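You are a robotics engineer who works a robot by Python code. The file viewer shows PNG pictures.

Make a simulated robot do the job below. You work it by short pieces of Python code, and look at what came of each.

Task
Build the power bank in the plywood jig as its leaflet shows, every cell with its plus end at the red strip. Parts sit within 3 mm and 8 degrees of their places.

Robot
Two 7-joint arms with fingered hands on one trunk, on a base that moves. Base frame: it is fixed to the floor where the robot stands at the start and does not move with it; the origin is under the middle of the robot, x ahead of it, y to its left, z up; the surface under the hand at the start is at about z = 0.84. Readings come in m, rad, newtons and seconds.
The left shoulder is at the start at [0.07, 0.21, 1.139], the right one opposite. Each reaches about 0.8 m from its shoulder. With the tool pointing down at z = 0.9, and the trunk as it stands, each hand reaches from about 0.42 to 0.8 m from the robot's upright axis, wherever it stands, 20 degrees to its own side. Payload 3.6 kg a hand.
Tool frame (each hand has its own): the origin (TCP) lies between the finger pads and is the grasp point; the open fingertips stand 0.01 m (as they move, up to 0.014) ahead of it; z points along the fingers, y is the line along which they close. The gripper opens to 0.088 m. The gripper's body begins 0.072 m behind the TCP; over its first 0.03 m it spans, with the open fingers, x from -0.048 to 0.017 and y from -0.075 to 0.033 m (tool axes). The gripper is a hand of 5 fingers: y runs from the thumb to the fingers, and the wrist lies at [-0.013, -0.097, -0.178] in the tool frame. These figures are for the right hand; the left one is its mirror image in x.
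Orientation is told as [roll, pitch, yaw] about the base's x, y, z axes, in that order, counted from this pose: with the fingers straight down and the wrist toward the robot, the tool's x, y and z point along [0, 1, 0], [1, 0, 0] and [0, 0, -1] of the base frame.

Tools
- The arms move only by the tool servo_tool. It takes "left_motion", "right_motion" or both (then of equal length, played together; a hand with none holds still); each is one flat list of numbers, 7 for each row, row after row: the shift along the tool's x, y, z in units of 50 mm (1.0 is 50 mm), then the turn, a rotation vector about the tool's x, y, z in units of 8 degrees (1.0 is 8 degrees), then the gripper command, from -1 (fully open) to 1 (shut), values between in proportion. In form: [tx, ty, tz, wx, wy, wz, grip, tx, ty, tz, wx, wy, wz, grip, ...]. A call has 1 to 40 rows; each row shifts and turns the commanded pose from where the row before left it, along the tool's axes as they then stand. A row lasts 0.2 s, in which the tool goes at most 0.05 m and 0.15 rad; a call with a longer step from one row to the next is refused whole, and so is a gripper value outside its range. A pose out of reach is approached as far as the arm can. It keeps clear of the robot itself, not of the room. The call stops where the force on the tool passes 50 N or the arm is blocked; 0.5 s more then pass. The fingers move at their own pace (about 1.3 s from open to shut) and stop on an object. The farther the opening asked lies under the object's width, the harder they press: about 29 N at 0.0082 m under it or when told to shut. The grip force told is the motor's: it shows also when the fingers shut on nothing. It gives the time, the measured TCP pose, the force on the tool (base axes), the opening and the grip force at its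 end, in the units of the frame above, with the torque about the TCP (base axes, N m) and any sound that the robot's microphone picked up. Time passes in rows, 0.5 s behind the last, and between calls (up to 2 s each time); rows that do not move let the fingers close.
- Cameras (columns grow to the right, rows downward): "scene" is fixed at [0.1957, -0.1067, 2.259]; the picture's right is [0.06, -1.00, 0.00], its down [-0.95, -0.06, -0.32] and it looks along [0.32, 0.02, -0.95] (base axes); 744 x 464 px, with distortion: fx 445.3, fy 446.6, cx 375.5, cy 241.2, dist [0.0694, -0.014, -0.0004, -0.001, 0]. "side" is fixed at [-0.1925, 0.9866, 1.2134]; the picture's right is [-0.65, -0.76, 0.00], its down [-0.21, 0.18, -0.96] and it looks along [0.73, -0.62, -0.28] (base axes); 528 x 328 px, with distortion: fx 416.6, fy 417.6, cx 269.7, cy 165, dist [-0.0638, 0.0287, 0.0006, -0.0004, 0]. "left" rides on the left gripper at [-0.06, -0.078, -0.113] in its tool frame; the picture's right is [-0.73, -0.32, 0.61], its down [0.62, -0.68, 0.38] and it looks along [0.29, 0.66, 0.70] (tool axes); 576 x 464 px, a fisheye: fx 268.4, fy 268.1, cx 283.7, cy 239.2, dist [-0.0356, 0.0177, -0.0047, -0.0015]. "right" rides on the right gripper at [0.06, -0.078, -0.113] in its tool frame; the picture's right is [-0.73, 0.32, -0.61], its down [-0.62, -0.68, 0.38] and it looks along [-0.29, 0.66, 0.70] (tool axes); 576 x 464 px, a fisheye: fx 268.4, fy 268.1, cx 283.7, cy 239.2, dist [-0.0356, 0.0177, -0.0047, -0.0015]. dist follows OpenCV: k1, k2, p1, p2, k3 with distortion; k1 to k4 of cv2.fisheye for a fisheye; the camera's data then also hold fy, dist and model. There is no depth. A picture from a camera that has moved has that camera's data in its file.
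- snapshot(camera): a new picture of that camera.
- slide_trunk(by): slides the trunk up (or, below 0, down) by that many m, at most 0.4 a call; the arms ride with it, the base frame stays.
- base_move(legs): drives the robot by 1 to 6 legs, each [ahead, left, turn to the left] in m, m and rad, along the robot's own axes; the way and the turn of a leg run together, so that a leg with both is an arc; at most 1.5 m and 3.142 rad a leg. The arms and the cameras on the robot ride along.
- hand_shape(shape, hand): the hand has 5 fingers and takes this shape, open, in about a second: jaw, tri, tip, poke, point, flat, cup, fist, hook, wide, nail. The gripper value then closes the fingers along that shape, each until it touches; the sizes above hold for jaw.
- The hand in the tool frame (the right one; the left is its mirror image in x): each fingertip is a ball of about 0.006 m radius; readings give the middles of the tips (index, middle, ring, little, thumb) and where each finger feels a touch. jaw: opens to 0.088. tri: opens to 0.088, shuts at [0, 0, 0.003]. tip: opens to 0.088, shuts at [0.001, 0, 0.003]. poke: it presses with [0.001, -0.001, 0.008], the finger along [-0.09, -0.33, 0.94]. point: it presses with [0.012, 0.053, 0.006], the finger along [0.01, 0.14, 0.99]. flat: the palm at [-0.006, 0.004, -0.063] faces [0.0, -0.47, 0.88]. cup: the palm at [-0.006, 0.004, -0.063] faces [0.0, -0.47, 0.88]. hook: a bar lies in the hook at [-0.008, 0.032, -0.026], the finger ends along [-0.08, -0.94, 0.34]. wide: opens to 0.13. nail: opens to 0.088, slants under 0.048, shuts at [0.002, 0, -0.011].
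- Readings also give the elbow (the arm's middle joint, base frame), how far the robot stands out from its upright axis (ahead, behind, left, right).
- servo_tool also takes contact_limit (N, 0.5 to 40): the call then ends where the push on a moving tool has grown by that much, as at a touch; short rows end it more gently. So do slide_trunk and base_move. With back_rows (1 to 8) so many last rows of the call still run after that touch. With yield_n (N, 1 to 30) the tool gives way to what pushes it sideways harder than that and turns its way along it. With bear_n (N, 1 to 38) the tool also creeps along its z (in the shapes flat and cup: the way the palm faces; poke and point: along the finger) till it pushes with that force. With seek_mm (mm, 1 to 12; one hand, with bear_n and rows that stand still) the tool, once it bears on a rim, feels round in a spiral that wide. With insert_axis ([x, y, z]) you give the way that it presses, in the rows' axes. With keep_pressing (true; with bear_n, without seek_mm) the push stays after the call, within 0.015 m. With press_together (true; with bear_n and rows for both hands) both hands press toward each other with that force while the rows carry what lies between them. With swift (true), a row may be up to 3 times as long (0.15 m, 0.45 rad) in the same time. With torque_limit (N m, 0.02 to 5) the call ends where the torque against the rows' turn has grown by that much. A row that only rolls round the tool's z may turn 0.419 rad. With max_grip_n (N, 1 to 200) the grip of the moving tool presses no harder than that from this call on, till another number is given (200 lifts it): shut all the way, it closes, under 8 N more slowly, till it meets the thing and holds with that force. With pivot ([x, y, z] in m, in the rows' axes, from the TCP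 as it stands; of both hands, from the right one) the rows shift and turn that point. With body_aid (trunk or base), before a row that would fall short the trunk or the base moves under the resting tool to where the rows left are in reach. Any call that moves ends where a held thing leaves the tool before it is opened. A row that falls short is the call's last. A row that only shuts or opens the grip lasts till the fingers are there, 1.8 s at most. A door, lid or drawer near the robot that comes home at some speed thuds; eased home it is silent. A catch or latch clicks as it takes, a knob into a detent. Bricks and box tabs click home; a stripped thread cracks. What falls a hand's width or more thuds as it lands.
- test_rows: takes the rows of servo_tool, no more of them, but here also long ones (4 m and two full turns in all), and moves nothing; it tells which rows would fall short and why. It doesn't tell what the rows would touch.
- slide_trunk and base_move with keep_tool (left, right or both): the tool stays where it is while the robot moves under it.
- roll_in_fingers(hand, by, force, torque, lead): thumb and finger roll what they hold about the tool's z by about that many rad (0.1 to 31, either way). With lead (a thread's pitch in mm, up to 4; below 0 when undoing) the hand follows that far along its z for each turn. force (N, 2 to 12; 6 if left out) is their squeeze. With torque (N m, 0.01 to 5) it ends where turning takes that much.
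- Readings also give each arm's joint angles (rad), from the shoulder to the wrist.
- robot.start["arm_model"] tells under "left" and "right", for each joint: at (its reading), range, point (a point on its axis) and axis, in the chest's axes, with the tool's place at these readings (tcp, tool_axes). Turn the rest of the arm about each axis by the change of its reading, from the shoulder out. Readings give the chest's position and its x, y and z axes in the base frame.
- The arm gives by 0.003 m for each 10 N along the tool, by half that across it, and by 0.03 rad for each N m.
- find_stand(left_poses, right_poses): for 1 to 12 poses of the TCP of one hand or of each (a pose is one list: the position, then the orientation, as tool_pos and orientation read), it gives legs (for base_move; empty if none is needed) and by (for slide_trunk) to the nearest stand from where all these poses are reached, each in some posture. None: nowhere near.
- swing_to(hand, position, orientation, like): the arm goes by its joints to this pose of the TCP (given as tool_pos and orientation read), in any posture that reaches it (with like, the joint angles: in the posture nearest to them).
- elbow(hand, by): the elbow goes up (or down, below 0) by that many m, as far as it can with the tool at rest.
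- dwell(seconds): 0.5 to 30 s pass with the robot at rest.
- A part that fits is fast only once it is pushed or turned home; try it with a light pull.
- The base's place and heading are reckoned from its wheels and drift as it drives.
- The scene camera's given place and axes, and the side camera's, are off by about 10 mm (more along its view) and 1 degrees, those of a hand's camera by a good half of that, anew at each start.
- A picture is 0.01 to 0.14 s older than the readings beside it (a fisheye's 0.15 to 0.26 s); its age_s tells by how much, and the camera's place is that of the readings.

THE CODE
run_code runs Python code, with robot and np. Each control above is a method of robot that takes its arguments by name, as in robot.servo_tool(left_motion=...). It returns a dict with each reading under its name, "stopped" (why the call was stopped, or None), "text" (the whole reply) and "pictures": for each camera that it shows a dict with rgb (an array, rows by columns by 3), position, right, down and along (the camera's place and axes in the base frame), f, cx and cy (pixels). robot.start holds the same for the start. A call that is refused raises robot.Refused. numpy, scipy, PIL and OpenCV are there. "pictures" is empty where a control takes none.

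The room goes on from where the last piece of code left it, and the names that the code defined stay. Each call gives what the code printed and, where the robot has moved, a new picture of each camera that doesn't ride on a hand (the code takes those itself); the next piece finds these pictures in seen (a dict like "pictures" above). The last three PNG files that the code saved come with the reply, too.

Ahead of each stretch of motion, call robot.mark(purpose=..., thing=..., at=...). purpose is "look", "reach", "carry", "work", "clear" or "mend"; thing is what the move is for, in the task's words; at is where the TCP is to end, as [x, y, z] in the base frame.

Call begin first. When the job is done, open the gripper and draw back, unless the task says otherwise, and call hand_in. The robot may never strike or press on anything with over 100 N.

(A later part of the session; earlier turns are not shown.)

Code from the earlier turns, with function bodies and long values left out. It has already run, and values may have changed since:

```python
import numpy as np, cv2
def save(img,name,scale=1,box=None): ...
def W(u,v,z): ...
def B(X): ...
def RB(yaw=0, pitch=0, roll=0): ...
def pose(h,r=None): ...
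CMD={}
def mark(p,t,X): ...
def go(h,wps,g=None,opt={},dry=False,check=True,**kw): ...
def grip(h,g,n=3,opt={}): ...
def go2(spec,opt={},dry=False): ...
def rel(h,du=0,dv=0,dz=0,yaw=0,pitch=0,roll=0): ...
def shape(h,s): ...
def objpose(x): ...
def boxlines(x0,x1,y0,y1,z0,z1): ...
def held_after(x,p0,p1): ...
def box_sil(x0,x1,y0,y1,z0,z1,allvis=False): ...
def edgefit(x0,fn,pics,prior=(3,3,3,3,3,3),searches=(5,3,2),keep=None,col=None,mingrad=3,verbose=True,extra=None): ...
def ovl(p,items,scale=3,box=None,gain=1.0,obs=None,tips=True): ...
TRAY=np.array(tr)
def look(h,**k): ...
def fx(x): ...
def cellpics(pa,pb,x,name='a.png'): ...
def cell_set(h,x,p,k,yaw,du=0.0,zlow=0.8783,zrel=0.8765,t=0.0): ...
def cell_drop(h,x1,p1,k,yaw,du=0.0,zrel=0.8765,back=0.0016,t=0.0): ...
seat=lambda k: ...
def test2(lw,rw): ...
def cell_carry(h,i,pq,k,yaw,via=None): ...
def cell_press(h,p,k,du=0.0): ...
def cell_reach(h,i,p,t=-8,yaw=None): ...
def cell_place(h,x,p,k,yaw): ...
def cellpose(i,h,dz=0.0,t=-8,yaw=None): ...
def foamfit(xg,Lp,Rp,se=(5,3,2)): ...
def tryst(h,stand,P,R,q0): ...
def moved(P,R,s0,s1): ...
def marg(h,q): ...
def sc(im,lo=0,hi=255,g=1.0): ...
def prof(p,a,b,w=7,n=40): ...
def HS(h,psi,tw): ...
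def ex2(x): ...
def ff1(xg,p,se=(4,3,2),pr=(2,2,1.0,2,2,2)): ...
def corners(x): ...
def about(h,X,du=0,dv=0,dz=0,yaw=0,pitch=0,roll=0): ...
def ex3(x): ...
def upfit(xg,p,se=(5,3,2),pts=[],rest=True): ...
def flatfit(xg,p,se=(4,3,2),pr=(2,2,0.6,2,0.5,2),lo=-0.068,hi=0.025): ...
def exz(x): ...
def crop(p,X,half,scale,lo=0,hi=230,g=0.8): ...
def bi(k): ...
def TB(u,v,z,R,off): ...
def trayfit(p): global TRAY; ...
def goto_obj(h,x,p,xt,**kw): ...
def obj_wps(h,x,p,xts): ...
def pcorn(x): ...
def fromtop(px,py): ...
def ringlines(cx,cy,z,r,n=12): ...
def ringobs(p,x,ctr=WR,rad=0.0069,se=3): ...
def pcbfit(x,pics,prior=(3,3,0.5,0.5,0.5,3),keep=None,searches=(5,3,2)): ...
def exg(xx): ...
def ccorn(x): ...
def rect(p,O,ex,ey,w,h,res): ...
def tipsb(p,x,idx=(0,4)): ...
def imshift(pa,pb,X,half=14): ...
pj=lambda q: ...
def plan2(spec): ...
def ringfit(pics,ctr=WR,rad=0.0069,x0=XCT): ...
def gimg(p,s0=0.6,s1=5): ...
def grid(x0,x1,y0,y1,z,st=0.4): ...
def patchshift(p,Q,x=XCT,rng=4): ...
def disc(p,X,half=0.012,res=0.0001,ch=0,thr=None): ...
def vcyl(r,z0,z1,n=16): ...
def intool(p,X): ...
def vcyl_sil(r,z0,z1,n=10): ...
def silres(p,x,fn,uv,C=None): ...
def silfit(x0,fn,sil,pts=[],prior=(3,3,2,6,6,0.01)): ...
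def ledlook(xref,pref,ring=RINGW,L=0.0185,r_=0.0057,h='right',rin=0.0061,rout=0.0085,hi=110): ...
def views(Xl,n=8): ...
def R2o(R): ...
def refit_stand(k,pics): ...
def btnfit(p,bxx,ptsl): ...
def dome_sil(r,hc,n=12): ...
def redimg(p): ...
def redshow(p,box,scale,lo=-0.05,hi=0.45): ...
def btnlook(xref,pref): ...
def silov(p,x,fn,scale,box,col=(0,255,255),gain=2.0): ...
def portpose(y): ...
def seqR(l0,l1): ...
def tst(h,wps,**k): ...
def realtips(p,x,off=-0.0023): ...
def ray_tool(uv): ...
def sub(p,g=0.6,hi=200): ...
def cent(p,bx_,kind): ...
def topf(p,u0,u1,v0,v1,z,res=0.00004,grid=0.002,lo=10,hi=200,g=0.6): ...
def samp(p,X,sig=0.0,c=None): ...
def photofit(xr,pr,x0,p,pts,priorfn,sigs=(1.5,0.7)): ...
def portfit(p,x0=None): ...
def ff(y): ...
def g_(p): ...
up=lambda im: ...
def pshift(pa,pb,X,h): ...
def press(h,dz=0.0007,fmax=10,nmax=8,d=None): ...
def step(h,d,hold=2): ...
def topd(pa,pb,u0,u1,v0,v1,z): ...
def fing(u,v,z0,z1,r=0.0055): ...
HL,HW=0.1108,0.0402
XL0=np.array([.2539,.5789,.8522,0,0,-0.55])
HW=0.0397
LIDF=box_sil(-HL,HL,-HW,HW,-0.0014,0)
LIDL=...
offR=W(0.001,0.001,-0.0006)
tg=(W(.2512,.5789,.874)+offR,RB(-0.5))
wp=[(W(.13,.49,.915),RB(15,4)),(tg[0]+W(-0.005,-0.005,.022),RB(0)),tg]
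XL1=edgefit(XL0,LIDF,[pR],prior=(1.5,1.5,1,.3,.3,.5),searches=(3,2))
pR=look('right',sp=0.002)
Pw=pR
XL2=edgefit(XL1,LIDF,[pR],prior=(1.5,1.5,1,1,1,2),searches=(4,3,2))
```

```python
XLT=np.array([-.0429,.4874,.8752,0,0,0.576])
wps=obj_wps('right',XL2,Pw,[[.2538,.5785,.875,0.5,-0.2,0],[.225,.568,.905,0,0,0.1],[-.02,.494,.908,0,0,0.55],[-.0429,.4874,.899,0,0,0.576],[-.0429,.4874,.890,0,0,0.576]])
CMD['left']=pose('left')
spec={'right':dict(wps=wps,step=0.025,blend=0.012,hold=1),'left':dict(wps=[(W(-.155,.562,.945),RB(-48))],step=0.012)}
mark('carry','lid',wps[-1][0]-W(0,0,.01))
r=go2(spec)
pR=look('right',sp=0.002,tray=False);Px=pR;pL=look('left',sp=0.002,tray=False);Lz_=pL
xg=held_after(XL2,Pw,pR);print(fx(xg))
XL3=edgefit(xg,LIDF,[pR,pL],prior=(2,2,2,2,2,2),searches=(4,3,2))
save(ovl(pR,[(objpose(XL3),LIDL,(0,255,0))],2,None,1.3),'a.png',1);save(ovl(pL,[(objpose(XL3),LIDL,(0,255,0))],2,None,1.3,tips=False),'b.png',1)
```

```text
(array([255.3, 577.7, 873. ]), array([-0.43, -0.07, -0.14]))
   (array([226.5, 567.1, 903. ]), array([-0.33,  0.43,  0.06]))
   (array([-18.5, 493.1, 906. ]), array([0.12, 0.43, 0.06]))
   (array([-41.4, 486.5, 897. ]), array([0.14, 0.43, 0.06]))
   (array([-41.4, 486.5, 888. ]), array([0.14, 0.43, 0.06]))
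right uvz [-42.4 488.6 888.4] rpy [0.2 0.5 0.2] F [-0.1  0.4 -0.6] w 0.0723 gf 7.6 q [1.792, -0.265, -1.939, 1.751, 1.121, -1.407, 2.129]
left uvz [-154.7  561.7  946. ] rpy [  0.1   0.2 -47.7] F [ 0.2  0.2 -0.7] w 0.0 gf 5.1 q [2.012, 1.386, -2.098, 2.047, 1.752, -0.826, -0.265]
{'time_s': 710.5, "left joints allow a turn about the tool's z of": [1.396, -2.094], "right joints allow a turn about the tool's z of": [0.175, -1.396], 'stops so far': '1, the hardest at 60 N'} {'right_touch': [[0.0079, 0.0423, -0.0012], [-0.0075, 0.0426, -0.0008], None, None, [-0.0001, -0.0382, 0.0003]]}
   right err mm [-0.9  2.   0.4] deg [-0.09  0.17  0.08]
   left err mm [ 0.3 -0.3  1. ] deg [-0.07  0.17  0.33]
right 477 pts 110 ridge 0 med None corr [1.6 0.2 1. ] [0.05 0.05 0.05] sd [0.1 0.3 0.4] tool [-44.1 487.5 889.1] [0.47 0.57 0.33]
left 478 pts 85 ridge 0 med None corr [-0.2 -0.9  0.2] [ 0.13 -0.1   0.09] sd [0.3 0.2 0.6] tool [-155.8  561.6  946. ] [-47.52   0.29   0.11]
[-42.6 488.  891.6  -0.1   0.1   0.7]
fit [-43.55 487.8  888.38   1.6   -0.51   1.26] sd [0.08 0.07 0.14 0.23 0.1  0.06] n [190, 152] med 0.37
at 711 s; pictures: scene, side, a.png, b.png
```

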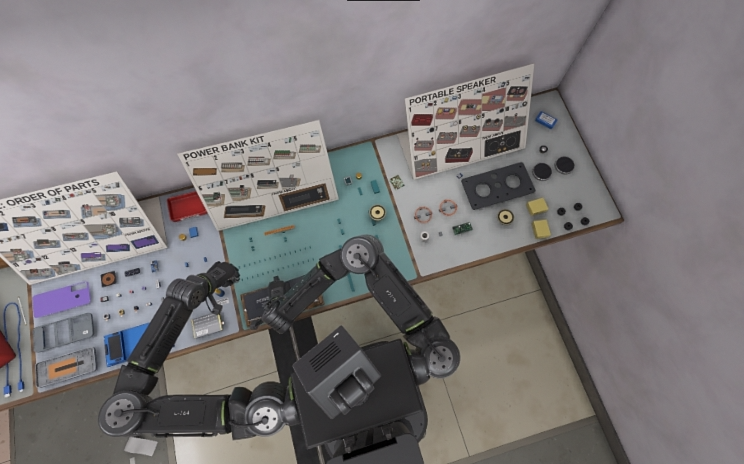

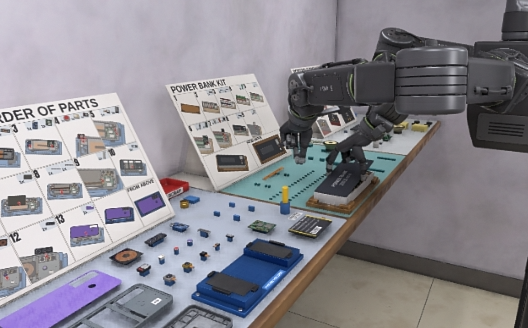

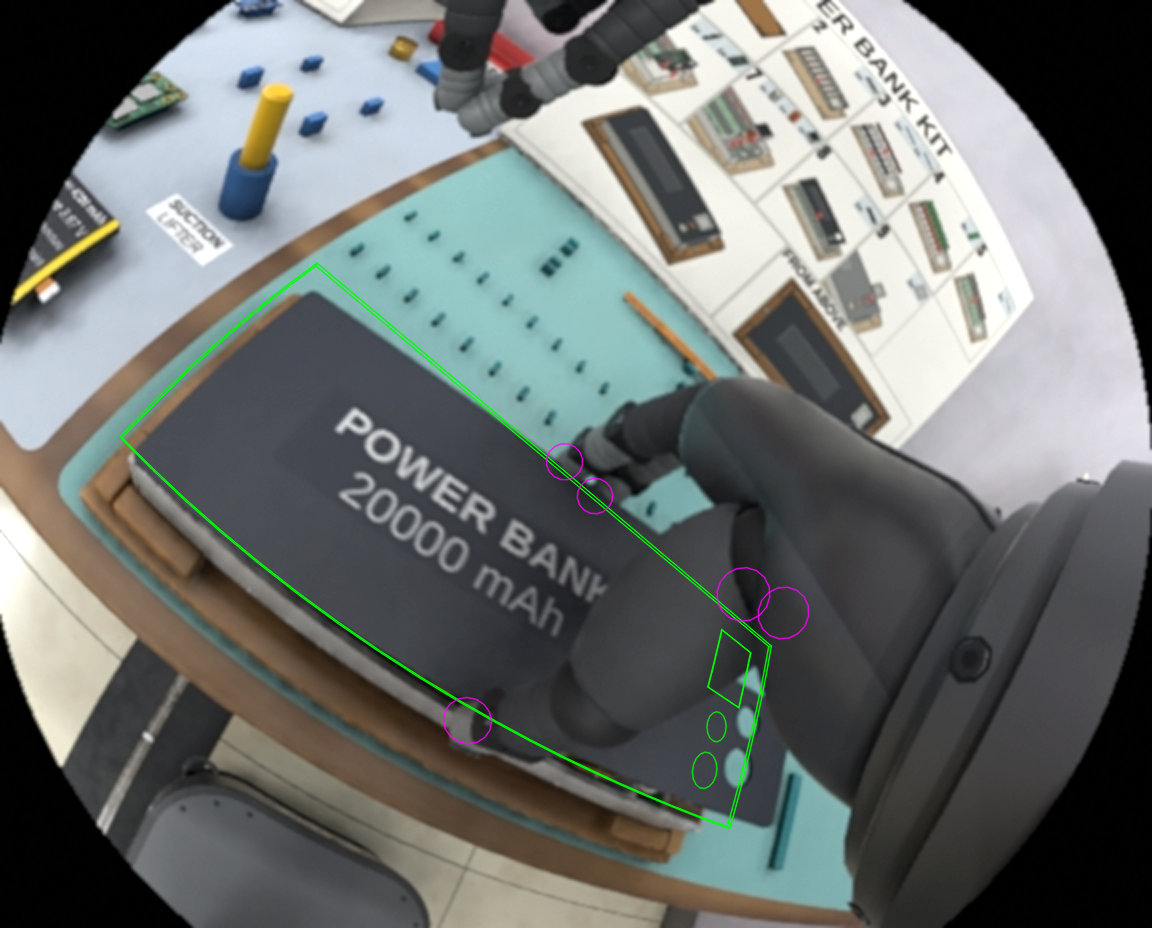

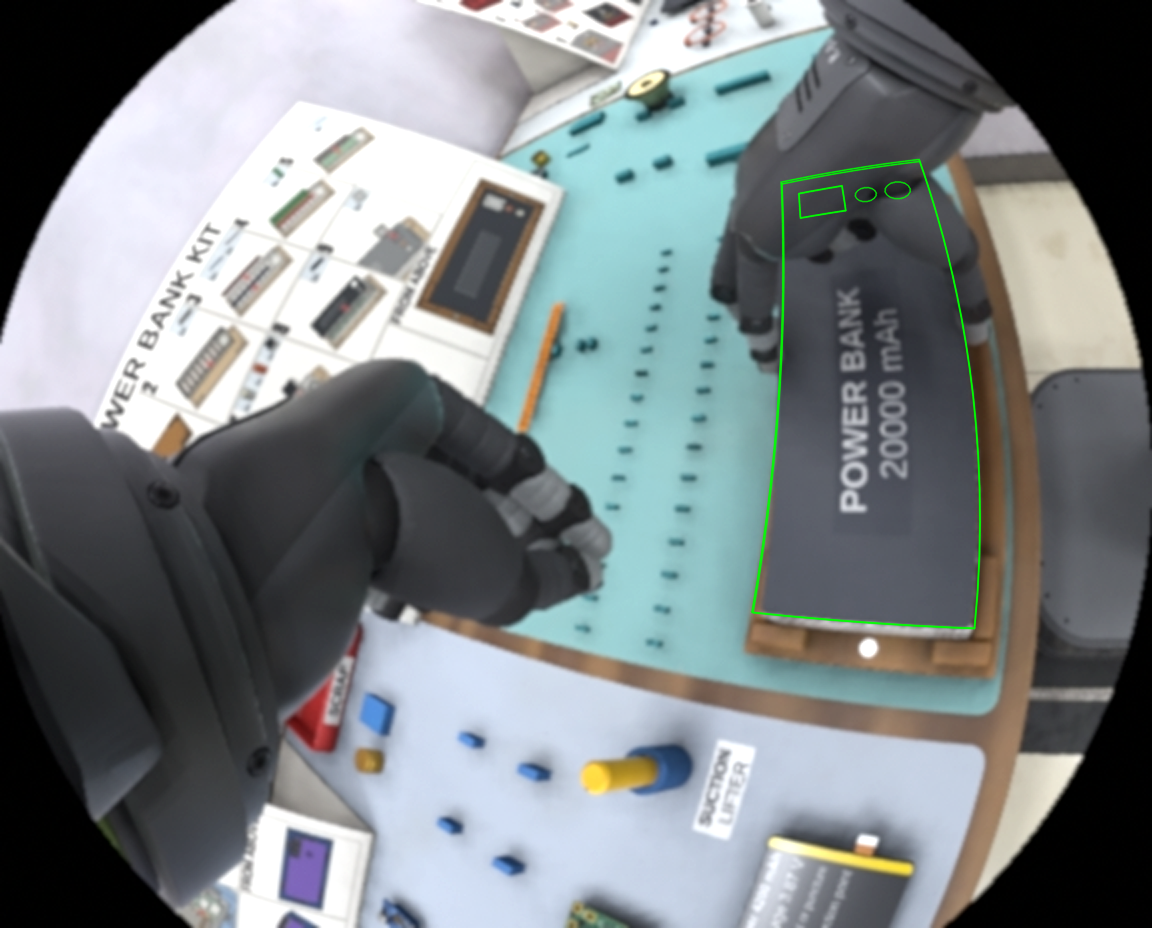

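```python
x0=xg.copy();x0[4]=-7.5;x0[2]=.890
XL3=edgefit(x0,LIDF,[pR,pL],prior=(2,2,2,2,3,2),searches=(6,4,3,2,1.5))
def lcorn(x):
    O,R=objpose(x);print([np.round(B(O+R@np.array([a*HL,b*HW,-.0014]))*1000,1).tolist() for a,b in((-1,-1),(-1,1),(1,-1),(1,1))])
lcorn(XL3);lcorn(XLT);print([np.round(t,1) for t in tipsb(pR,XL3,(0,1,4))])
save(ovl(pR,[(objpose(XL3),LIDL,(0,255,0))],3,(30,120,420,440),1.5),'a.png',1);save(ovl(pL,[(objpose(XL3),LIDL,(0,255,0))],5,(355,200,520,350),1.3,tips=False),'b.png',1)
```

```text
fit [-43.2  487.98 891.75   0.69  -7.86   1.08] sd [0.09 0.06 0.11 0.15 0.09 0.05] n [272, 152] med 0.27
[[-151.9, 446.3, 874.7], [-153.6, 525.6, 875.7], [67.5, 450.4, 905.0], [65.9, 529.8, 906.0]]
[[-153.3, 446.6, 873.8], [-154.1, 526.0, 873.8], [68.3, 448.8, 873.8], [67.5, 528.2, 873.8]]
[array([-9. , 45.8, -5.1]), array([ 6.4, 43.6, -7.9]), array([ -2.4, -43.6,  -3.5])]
at 711 s; pictures: a.png, b.png
```

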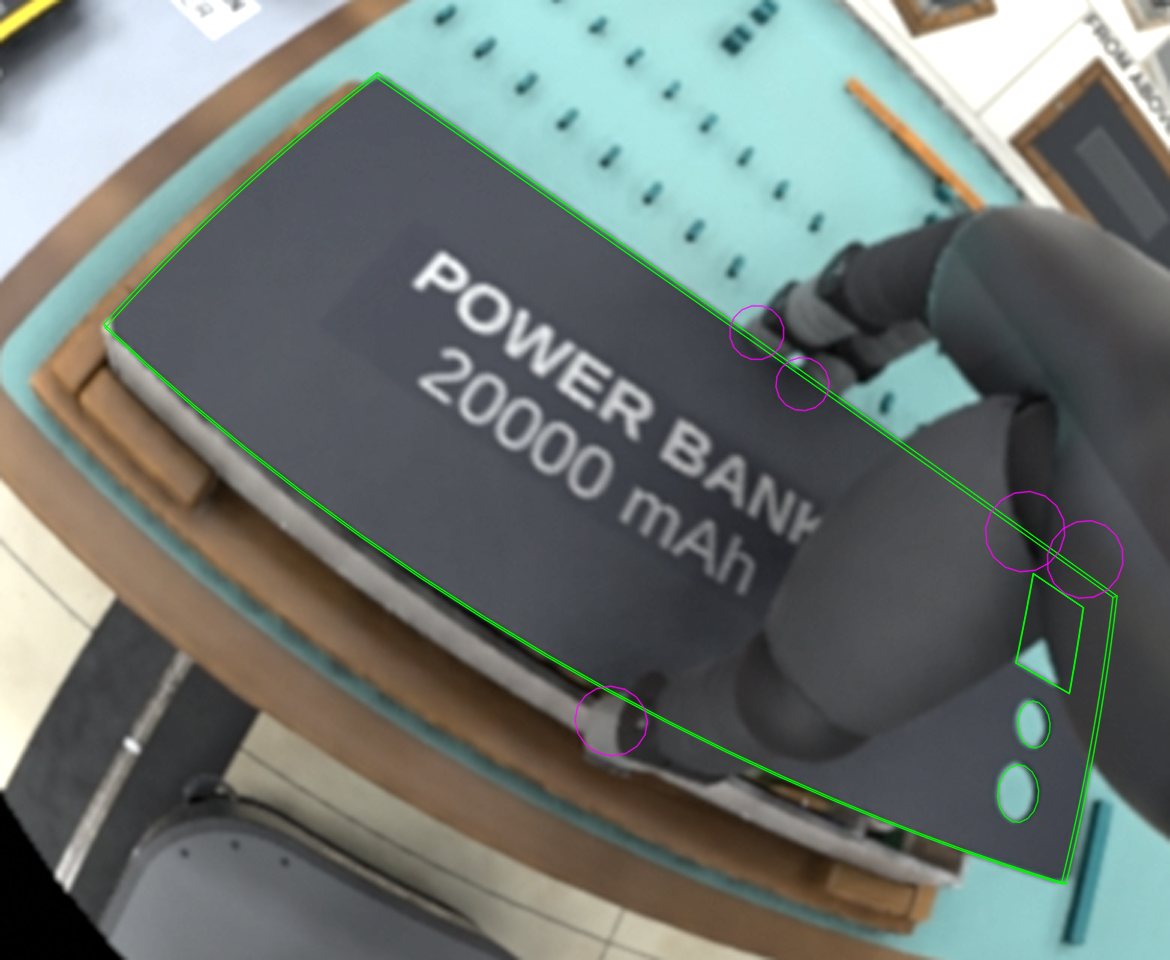

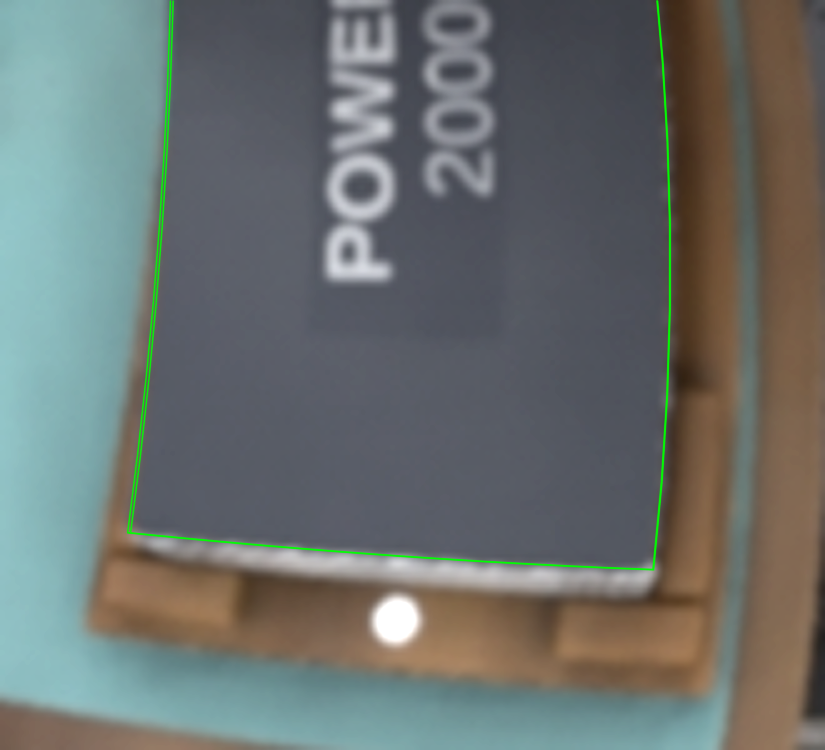

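```python
wps=obj_wps('right',XL3,Px,[[-.0433,.4874,.890,0.2,-6.8,0.58],[-.0432,.4874,.8838,0,-4.0,0.576]])
mark('carry','lid',wps[-1][0])
r=go('right',wps,step=0.002,astep=0.03,blend=0.001,hold=1,opt=dict(contact_limit=2.5))
pR=look('right',sp=0.002,tray=False);Py=pR;pL=look('left',sp=0.002,tray=False);Lz2=pL
xg=held_after(XL3,Px,pR);print(fx(xg))
XL4=edgefit(xg,LIDF,[pR,pL],prior=(2,2,2,2,2,2),searches=(4,3,2,1.5));lcorn(XL4)
it=[(objpose(XL4),LIDL,(0,255,0)),(objpose(np.array(TRAY)),boxlines(-.1108,.1108,-.0402,.0402,0,.0232),(255,255,0))]
save(ovl(pR,it,3,(30,120,420,440),1.5),'a.png',1);save(ovl(pL,it,5,(355,200,520,350),1.3,tips=False),'b.png',1)
```

```text
(array([-42.5, 488. , 886.7]), array([-0.32,  1.01,  1.28]))
   (array([-42.5, 487.9, 880.5]), array([-0.29,  1.26,  4.08]))
right uvz [-42.3 485.9 881.5] rpy [ 4.2  1.1 -0.3] F [1.  0.9 2. ] w 0.0722 gf 7.3 q [1.724, -0.218, -1.922, 1.787, 1.031, -1.412, 2.175]
{'time_s': 712.1, "right joints allow a turn about the tool's z of": [0.349, -2.269], 'stops so far': '1, the hardest at 60 N'} {'right_touch': [[0.0071, 0.0419, -0.0015], [-0.0061, 0.0415, 0.002], None, None, [0.0011, -0.038, -0.0004]]}
  err mm [ 0.3 -2.1  1. ] deg [ 0.17  0.16 -0.01]
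right 479 pts 112 ridge 0 med None corr [ 1.2 -0.6  0. ] [ 0.01 -0.   -0.06] sd [0.1 0.3 0.4] tool [-44.2 486.4 882.6] [-0.28  1.07  4.23]
left 480 pts 84 ridge 0 med None corr [-0.5 -1.3  0.3] [ 0.12 -0.09  0.08] sd [0.2 0.2 0.6] tool [-155.3  561.1  946.2] [-47.53   0.28   0.12]
[-43.1 486.9 885.2   0.2  -3.9   0.3]
fit [-43.71 486.43 885.26   1.03  -4.62   0.16] sd [0.08 0.07 0.12 0.16 0.09 0.05] n [239, 150] med 0.29
[[-153.9, 446.4, 874.2], [-154.2, 525.8, 875.7], [67.0, 447.1, 892.1], [66.7, 526.5, 893.5]]
at 712 s; pictures: scene, side, a.png, b.png
```

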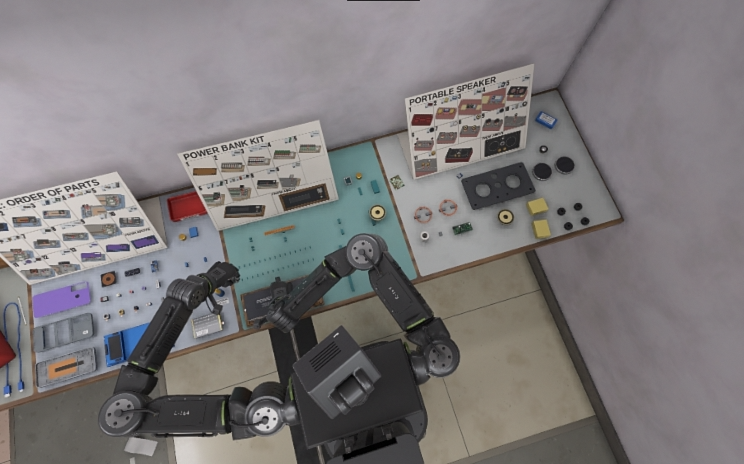

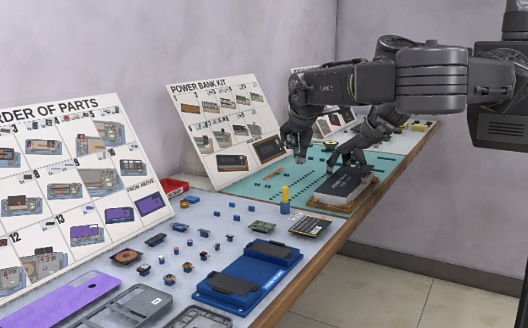

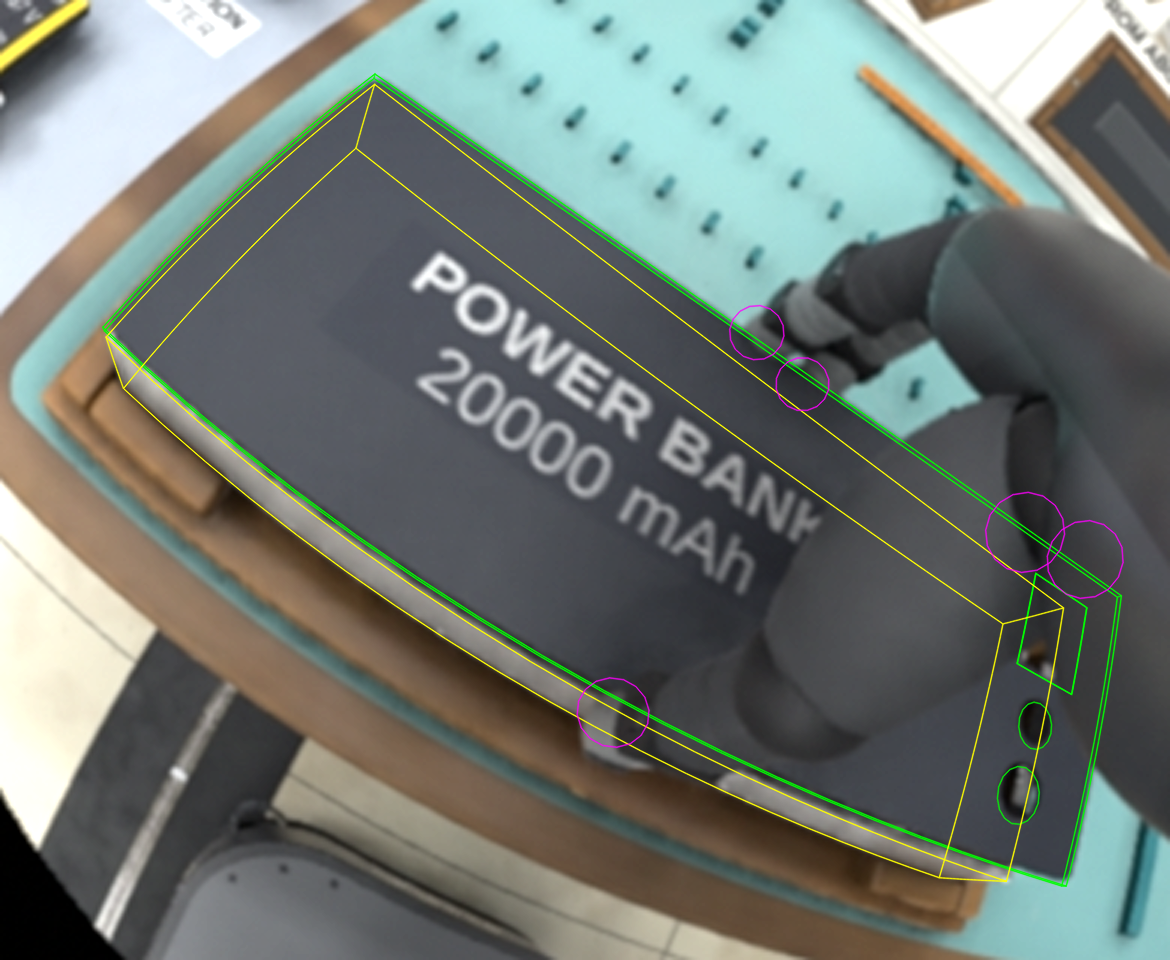

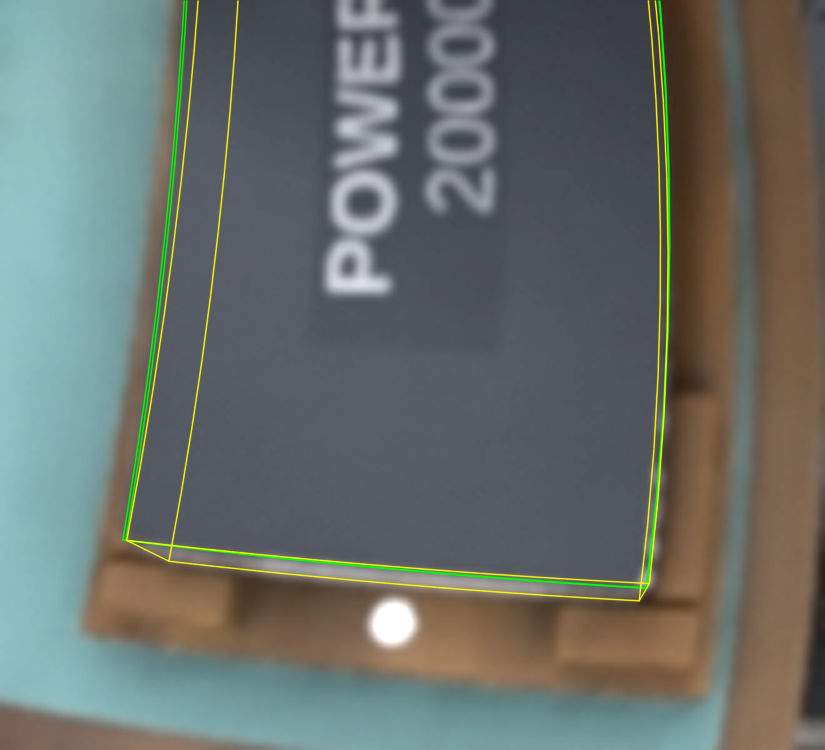

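```python
r=go('right',[rel('right',0.0005,0.0009,0.0008,yaw=0.42)],nmin=2,hold=1)
pR=look('right',sp=0.002,tray=False);Pz=pR;pL=look('left',sp=0.002,tray=False);Lz3=pL
xg=held_after(XL4,Py,pR);print(fx(xg))
XL5=edgefit(xg,LIDF,[pR,pL],prior=(2,2,2,2,2,2),searches=(3,2,1.5));lcorn(XL5);lcorn(XLT)
```

```text
right uvz [-43.8 487.  881.5] rpy [ 4.2  1.1 -0.1] F [0.5 0.  0.7] w 0.0722 gf 6.9 q [1.726, -0.216, -1.922, 1.787, 1.031, -1.407, 2.164]
{'time_s': 712.9, "right joints allow a turn about the tool's z of": [0.349, -2.269], 'stops so far': '1, the hardest at 60 N'} {'right_touch': [[0.0079, 0.0413, -0.001], [-0.0074, 0.042, 0.0002], None, None, [0.0017, -0.037, 0.0004]]}
  err mm [-1.7 -1.8  0.2] deg [ 0.11  0.11 -0.2 ]
right 481 pts 112 ridge 0 med None corr [ 0.6 -1.5 -0.6] [ 0.09  0.01 -0.29] sd [0.1 0.3 0.4] tool [-44.2 486.4 882.6] [-0.17  1.11  4.34]
left 482 pts 84 ridge 0 med None corr [-0.5 -1.4  0.3] [ 0.13 -0.09  0.09] sd [0.3 0.2 0.6] tool [-155.3  561.1  946.1] [-47.52   0.29   0.11]
[-43.7 486.4 885.2   1.   -4.5   0.3]
fit [-43.69 486.48 885.14   1.1   -4.53   0.25] sd [0.08 0.07 0.12 0.16 0.09 0.05] n [240, 159] med 0.3
[[-153.8, 446.3, 874.2], [-154.3, 525.7, 875.8], [67.1, 447.3, 891.7], [66.6, 526.7, 893.3]]
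[[-153.3, 446.6, 873.8], [-154.1, 526.0, 873.8], [68.3, 448.8, 873.8], [67.5, 528.2, 873.8]]
at 713 s; pictures: scene, side
```

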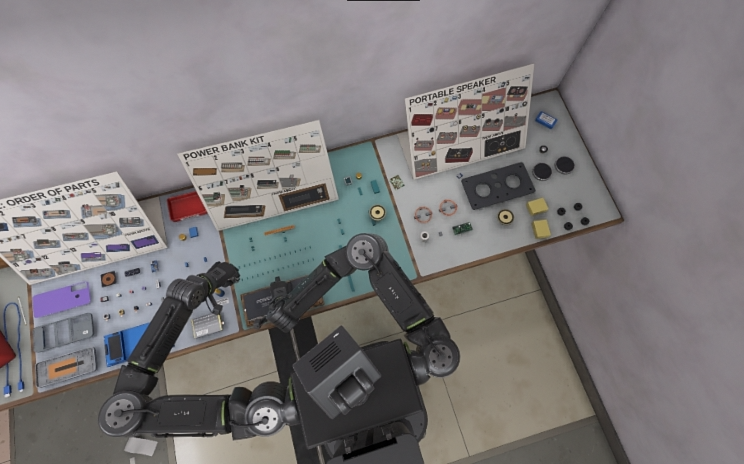

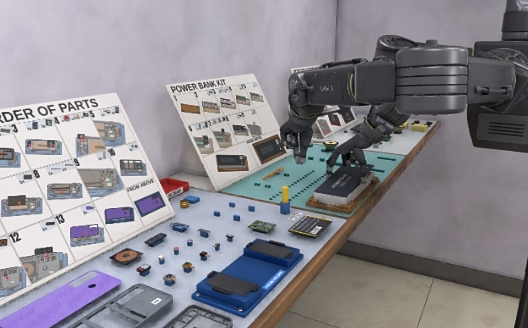

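```python
r=go('right',[rel('right',0.0005,0.0010,0.0005,yaw=0.2)],nmin=2,hold=1)
pR=look('right',sp=0.002,tray=False);Pz=pR;pL=look('left',sp=0.002,tray=False);Lz3=pL
XL5=edgefit(XL5,LIDF,[pR,pL],prior=(2,2,2,2,2,2),searches=(3,2,1.5));lcorn(XL5);lcorn(XLT)
```

```text
right uvz [-42.4 487.2 882.4] rpy [4.2 1.1 0.1] F [-0.4 -0.1  0.4] w 0.0722 gf 7.0 q [1.726, -0.213, -1.922, 1.791, 1.03, -1.407, 2.164]
{'time_s': 713.5, "right joints allow a turn about the tool's z of": [0.349, -1.396], 'stops so far': '1, the hardest at 60 N'} {'right_touch': [[0.0079, 0.0423, -0.0012], [-0.0067, 0.0425, -0.0019], None, None, [-0.0004, -0.0379, -0.0009]]}
  err mm [-0.9 -2.7  0.6] deg [ 0.11  0.16 -0.28]
right 483 pts 116 ridge 0 med None corr [ 0.3  0.  -0.6] [-0.09 -0.02  0.14] sd [0.1 0.3 0.3] tool [-44.2 487.2 882.7] [0.31 1.11 4.28]
left 484 pts 84 ridge 0 med None corr [-0.5 -1.5  0.4] [ 0.12 -0.1   0.09] sd [0.2 0.2 0.6] tool [-155.4  561.   946.1] [-47.52   0.28   0.11]
fit [-43.59 486.39 885.71   1.83  -4.84   0.32] sd [0.09 0.06 0.11 0.16 0.09 0.05] n [258, 141] med 0.32
[[-153.5, 446.1, 873.7], [-154.2, 525.5, 876.2], [67.3, 447.4, 892.4], [66.6, 526.7, 894.9]]
[[-153.3, 446.6, 873.8], [-154.1, 526.0, 873.8], [68.3, 448.8, 873.8], [67.5, 528.2, 873.8]]
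at 714 s; pictures: scene, side
```

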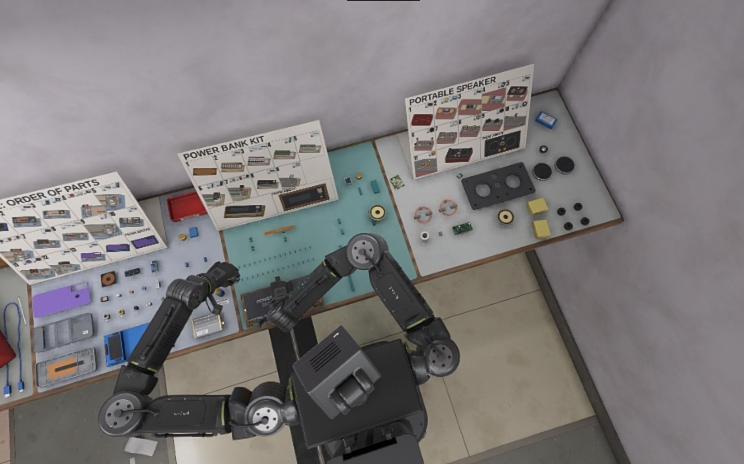

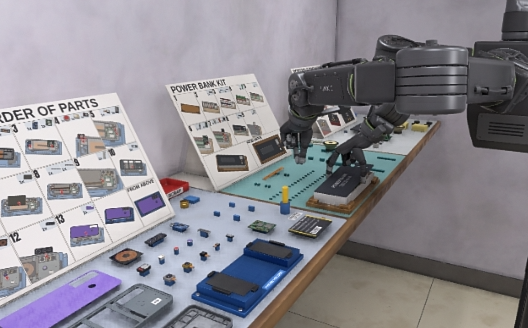

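```python
TPTS=np.array([(x,y,0) for x in np.arange(-.076,.0,.0008) for y in np.arange(-.016,.016,.0008)])
def lidfit(p,x0): return photofit(XL2,Pw,x0,p,TPTS,lambda x:(x-x0)/np.array([.003,.003,.0007,1,.5,2]),sigs=(1.5,0.8))
for p,x in ((Px,XL3),(Py,XL4),(Pz,XL5)): xx=lidfit(p,x);lcorn(xx)
xx=photofit(XL2,Pw,XL5,Lz3,TPTS,lambda x:(x-XL5)/np.array([.003,.003,.0007,1,.5,2]),sigs=(1.5,0.8));lcorn(xx)
it=[(objpose(XL5),LIDL,(0,255,0)),(objpose(np.array(TRAY)),boxlines(-.1108,.1108,-.0402,.0402,0,.0232),(255,255,0))]
save(np.hstack([ovl(Pz,it,8,(320,320,410,430),1.8,tips=False),ovl(Pz,it,8,(45,200,135,310),1.5,tips=False)]),'a.png',1)
save(ovl(Lz3,it,9,(365,270,510,345),1.2,tips=False),'b.png',1)
```

```text
photofit [-42.9 488.4 891.7   0.2  -7.7   1.2] cost 9.7 sd [0.06 0.18 0.27 0.44 0.29 0.19]
[[-151.6, 446.5, 875.4], [-153.3, 525.9, 875.7], [67.9, 451.0, 905.0], [66.3, 530.4, 905.2]]
photofit [-43.1 487.4 885.2  -0.   -4.3   0.5] cost 9.0 sd [0.05 0.18 0.28 0.44 0.29 0.19]
[[-153.1, 446.8, 875.4], [-153.7, 526.2, 875.4], [67.8, 448.5, 892.1], [67.2, 527.9, 892.1]]
photofit [-43.1 488.2 885.4   0.2  -4.6   0.9] cost 10.7 sd [0.05 0.18 0.28 0.45 0.29 0.19]
[[-152.8, 446.8, 875.1], [-154.0, 526.2, 875.3], [68.1, 450.3, 892.6], [66.8, 529.7, 892.9]]
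photofit [-43.9 488.3 885.5   1.3  -4.6   1.1] cost 46.0 sd [0.3  0.18 0.49 0.81 0.44 0.24]
[[-153.4, 446.6, 874.2], [-155.0, 525.9, 876.1], [67.5, 450.8, 892.1], [65.8, 530.2, 893.9]]
at 714 s; pictures: a.png, b.png
```

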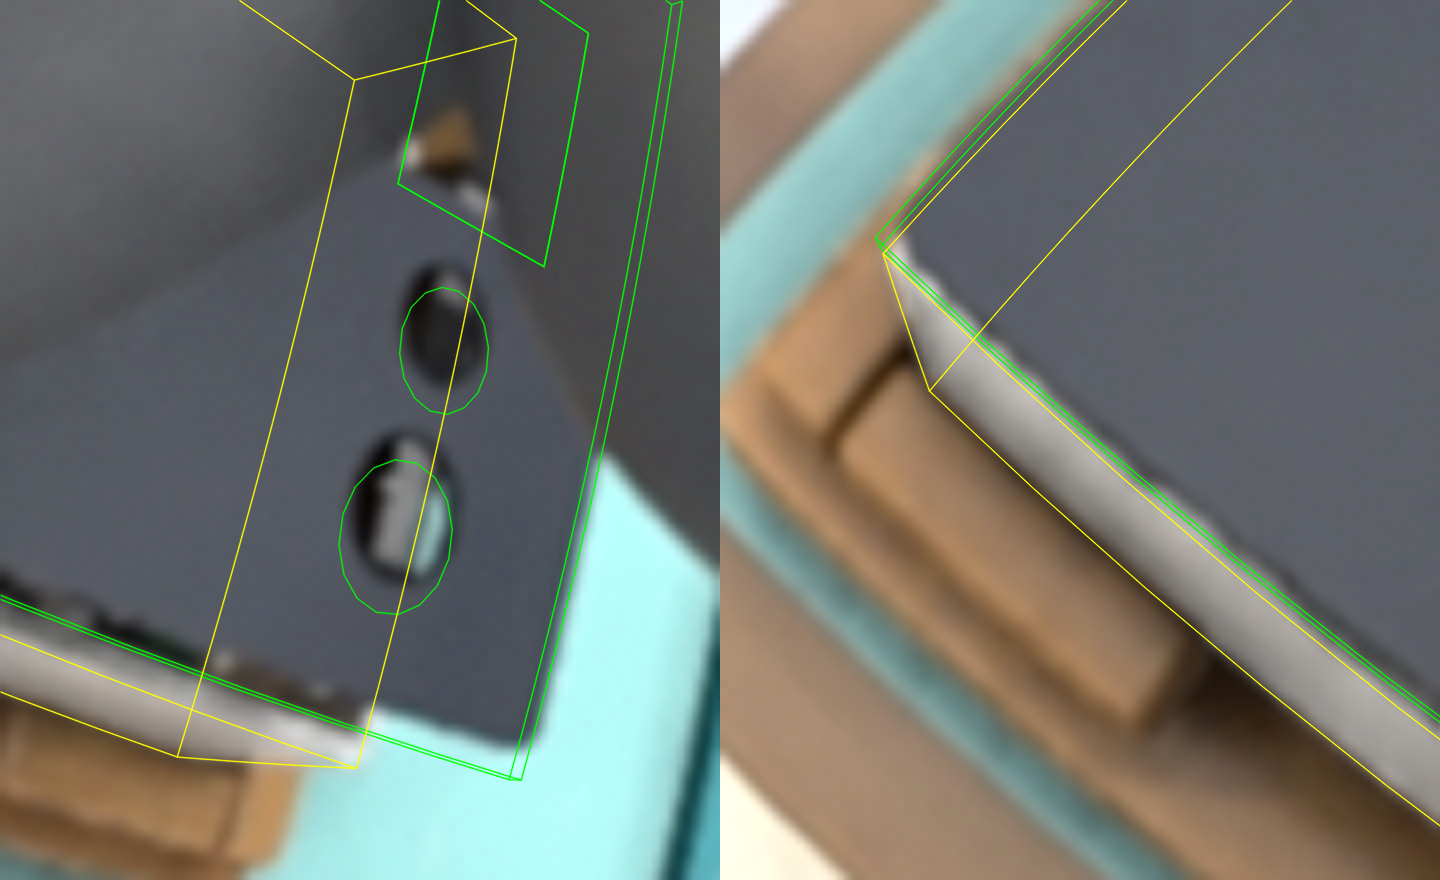

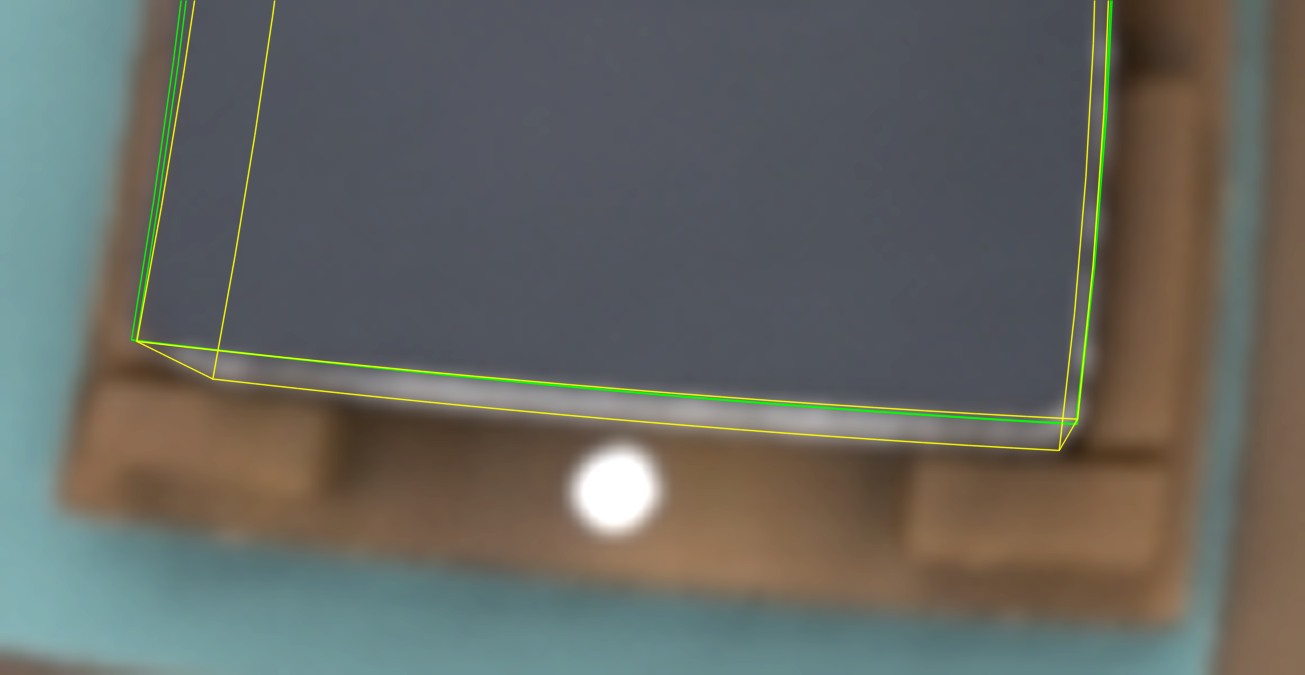

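```python
r=go('right',[rel('right',-0.0008,-0.0019,-0.0012,yaw=-0.6)],nmin=2,hold=1)
pR=look('right',sp=0.002,tray=False);Pz2=pR;pL=look('left',sp=0.002,tray=False);Lz4=pL
x0=np.array([-.0431,.4876,.8853,0,-4.4,0.6])
XL6=lidfit(pR,x0);lcorn(XL6);xx=lidfit(pL,x0);lcorn(xx);lcorn(XLT)
it=[(objpose(XL6),LIDL,(0,255,0)),(objpose(np.array(TRAY)),boxlines(-.1108,.1108,-.0402,.0402,0,.0232),(255,255,0))]
save(np.hstack([ovl(pR,it,8,(320,320,410,430),1.8,tips=False),ovl(pR,it,8,(45,200,135,310),1.5,tips=False)]),'a.png',1)
```

```text
right uvz [-42.9 486.3 881.2] rpy [ 4.3  1.1 -0.3] F [0.5 0.9 0.7] w 0.0721 gf 7.2 q [1.723, -0.218, -1.92, 1.787, 1.031, -1.414, 2.171]
{'time_s': 714.4, "right joints allow a turn about the tool's z of": [0.349, -2.269], 'stops so far': '1, the hardest at 60 N'} {'right_touch': [[0.0085, 0.0416, -0.0003], [-0.0073, 0.0418, 0.0002], None, None, [-0.0002, -0.0381, 0.0002]]}
  err mm [-0.5 -1.7  0.6] deg [ 0.17  0.22 -0.09]
right 485 pts 112 ridge 0 med None corr [ 1.7 -1.   1.3] [-0.01  0.06  0.1 ] sd [0.1 0.3 0.3] tool [-43.9 486.8 882.3] [-0.13  1.13  4.24]
left 486 pts 84 ridge 0 med None corr [-0.5 -1.4  0.3] [ 0.13 -0.1   0.09] sd [0.2 0.2 0.6] tool [-155.3  561.1  946.1] [-47.52   0.3    0.11]
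photofit [-42.6 487.8 884.9  -0.3  -4.2   0.7] cost 8.6 sd [0.05 0.18 0.28 0.44 0.29 0.19]
[[-152.5, 446.8, 875.6], [-153.4, 526.2, 875.2], [68.5, 449.4, 891.9], [67.5, 528.8, 891.5]]
photofit [-43.4 487.8 885.1   0.2  -4.2   0.7] cost 45.0 sd [0.3  0.18 0.48 0.79 0.44 0.23]
[[-153.3, 446.8, 875.4], [-154.3, 526.2, 875.7], [67.7, 449.5, 891.7], [66.7, 528.9, 892.0]]
[[-153.3, 446.6, 873.8], [-154.1, 526.0, 873.8], [68.3, 448.8, 873.8], [67.5, 528.2, 873.8]]
at 714 s; pictures: scene, side, a.png
```

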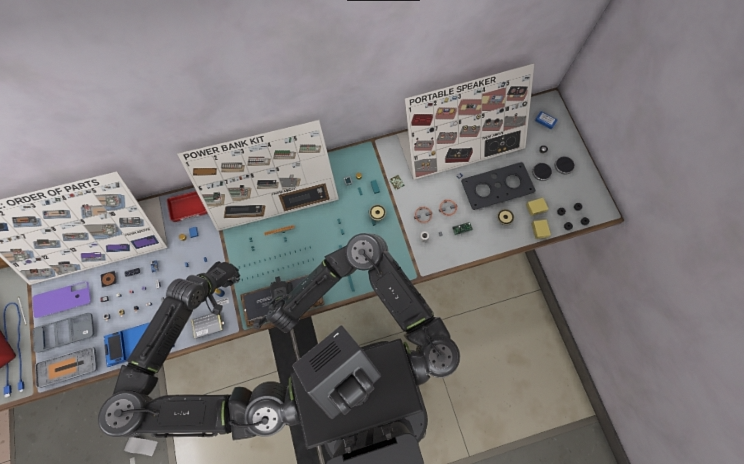

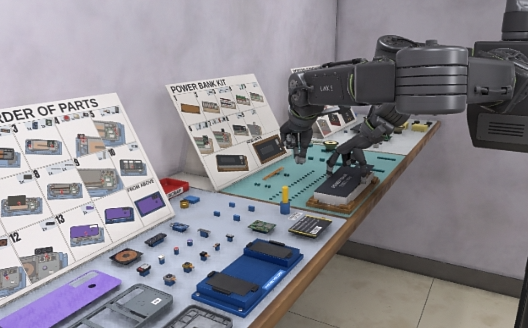

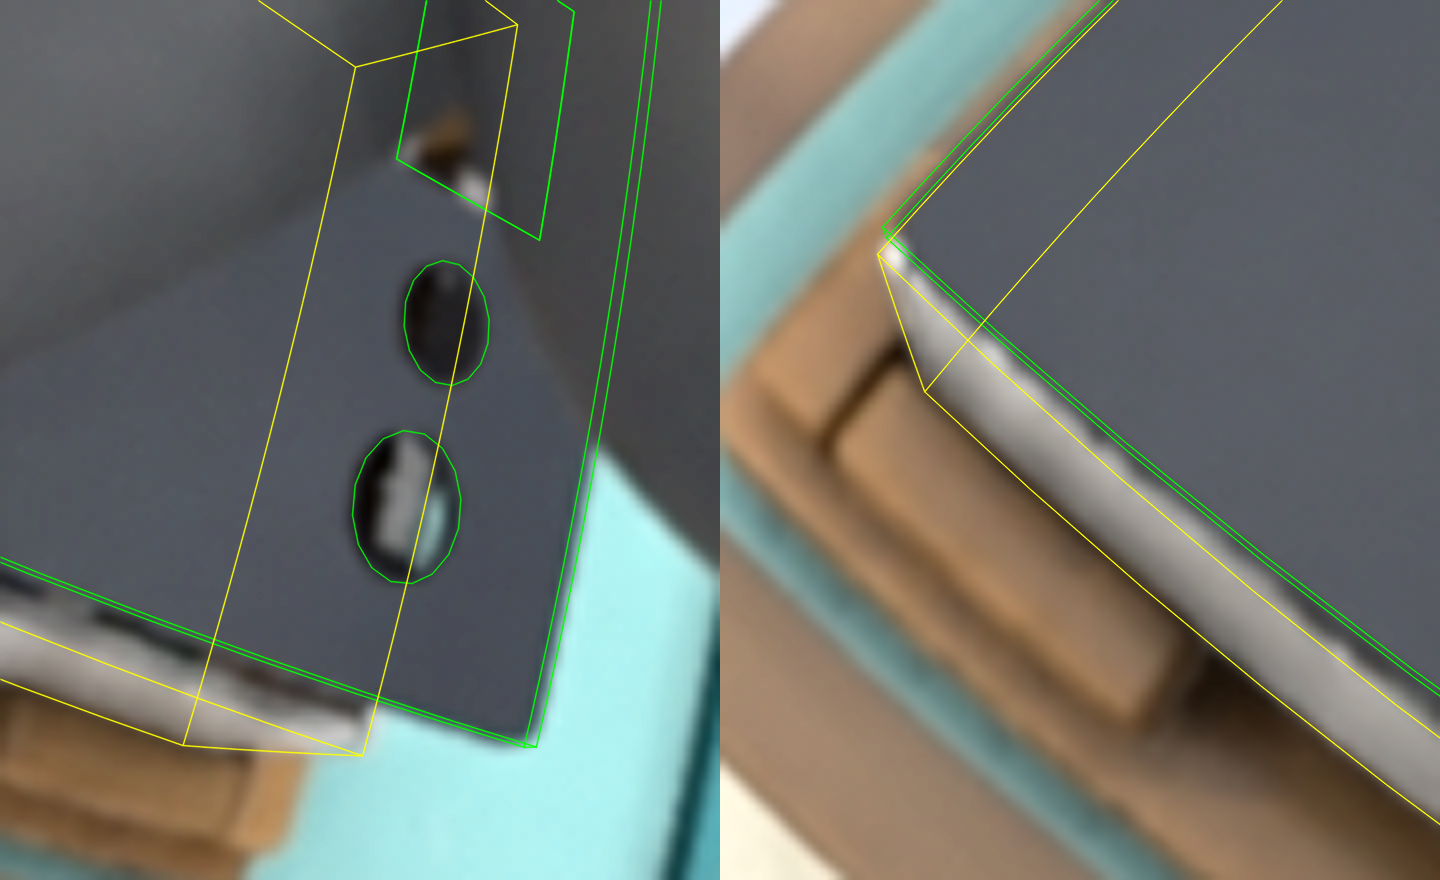

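```python
r=go('right',[rel('right',0,0,0)],g=-1.0,nmin=4,hold=1)
pR=look('right',sp=0.002,tray=False);Pz3=pR;pL=look('left',sp=0.002,tray=False);Lz5=pL
x0=XLT.copy();x0[2]=.876
XL7=lidfit(pR,x0);lcorn(XL7);xx=lidfit(pL,x0);lcorn(xx);lcorn(XLT)
it=[(objpose(XLT),LIDL,(0,255,0))]
save(np.hstack([ovl(pR,it,8,(300,320,400,430),1.8,tips=False),ovl(pR,it,8,(45,200,135,310),1.5,tips=False)]),'a.png',1)
save(sc(pR['rgb'],0,200,0.75),'r.png',2)
```

```text
right uvz [-43.  485.9 880.9] rpy [ 4.3  1.2 -0.3] F [-0.4 -0.1  0.1] w 0.0877 gf 0.0 q [1.723, -0.218, -1.92, 1.787, 1.033, -1.414, 2.171]
{'time_s': 717.2, "right joints allow a turn about the tool's z of": [0.349, -2.269], 'stops so far': '1, the hardest at 60 N'} {'left_mean force': [0.02, 0.07, 0.09], 'right_mean force': [0.37, 0.0, 0.3]}
  err mm [-0.7 -2.   0.3] deg [ 0.05  0.22 -0.09]
right 487 pts 112 ridge 0 med None corr [ 1.4 -1.1  1.2] [-0.01  0.06  0.04] sd [0.1 0.3 0.3] tool [-44.1 486.1 881.8] [-0.18  1.2   4.23]
left 488 pts 84 ridge 0 med None corr [-0.5 -1.4  0.3] [ 0.12 -0.09  0.09] sd [0.3 0.2 0.6] tool [-155.4  561.1  946.1] [-47.52   0.29   0.11]
photofit [-42.5 486.9 876.6  -0.1   0.2   0.8] cost 8.6 sd [0.05 0.17 0.27 0.46 0.3  0.19]
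[[-152.7, 445.7, 875.6], [-153.9, 525.1, 875.5], [68.8, 448.8, 874.9], [67.7, 528.2, 874.8]]
photofit [-43.1 487.  876.2   0.2   0.    0.8] cost 49.4 sd [0.32 0.18 0.52 0.77 0.43 0.24]
[[-153.4, 445.9, 874.7], [-154.5, 525.3, 875.0], [68.2, 448.8, 874.6], [67.1, 528.2, 874.9]]
[[-153.3, 446.6, 873.8], [-154.1, 526.0, 873.8], [68.3, 448.8, 873.8], [67.5, 528.2, 873.8]]
at 717 s; pictures: scene, side, a.png, r.png
```

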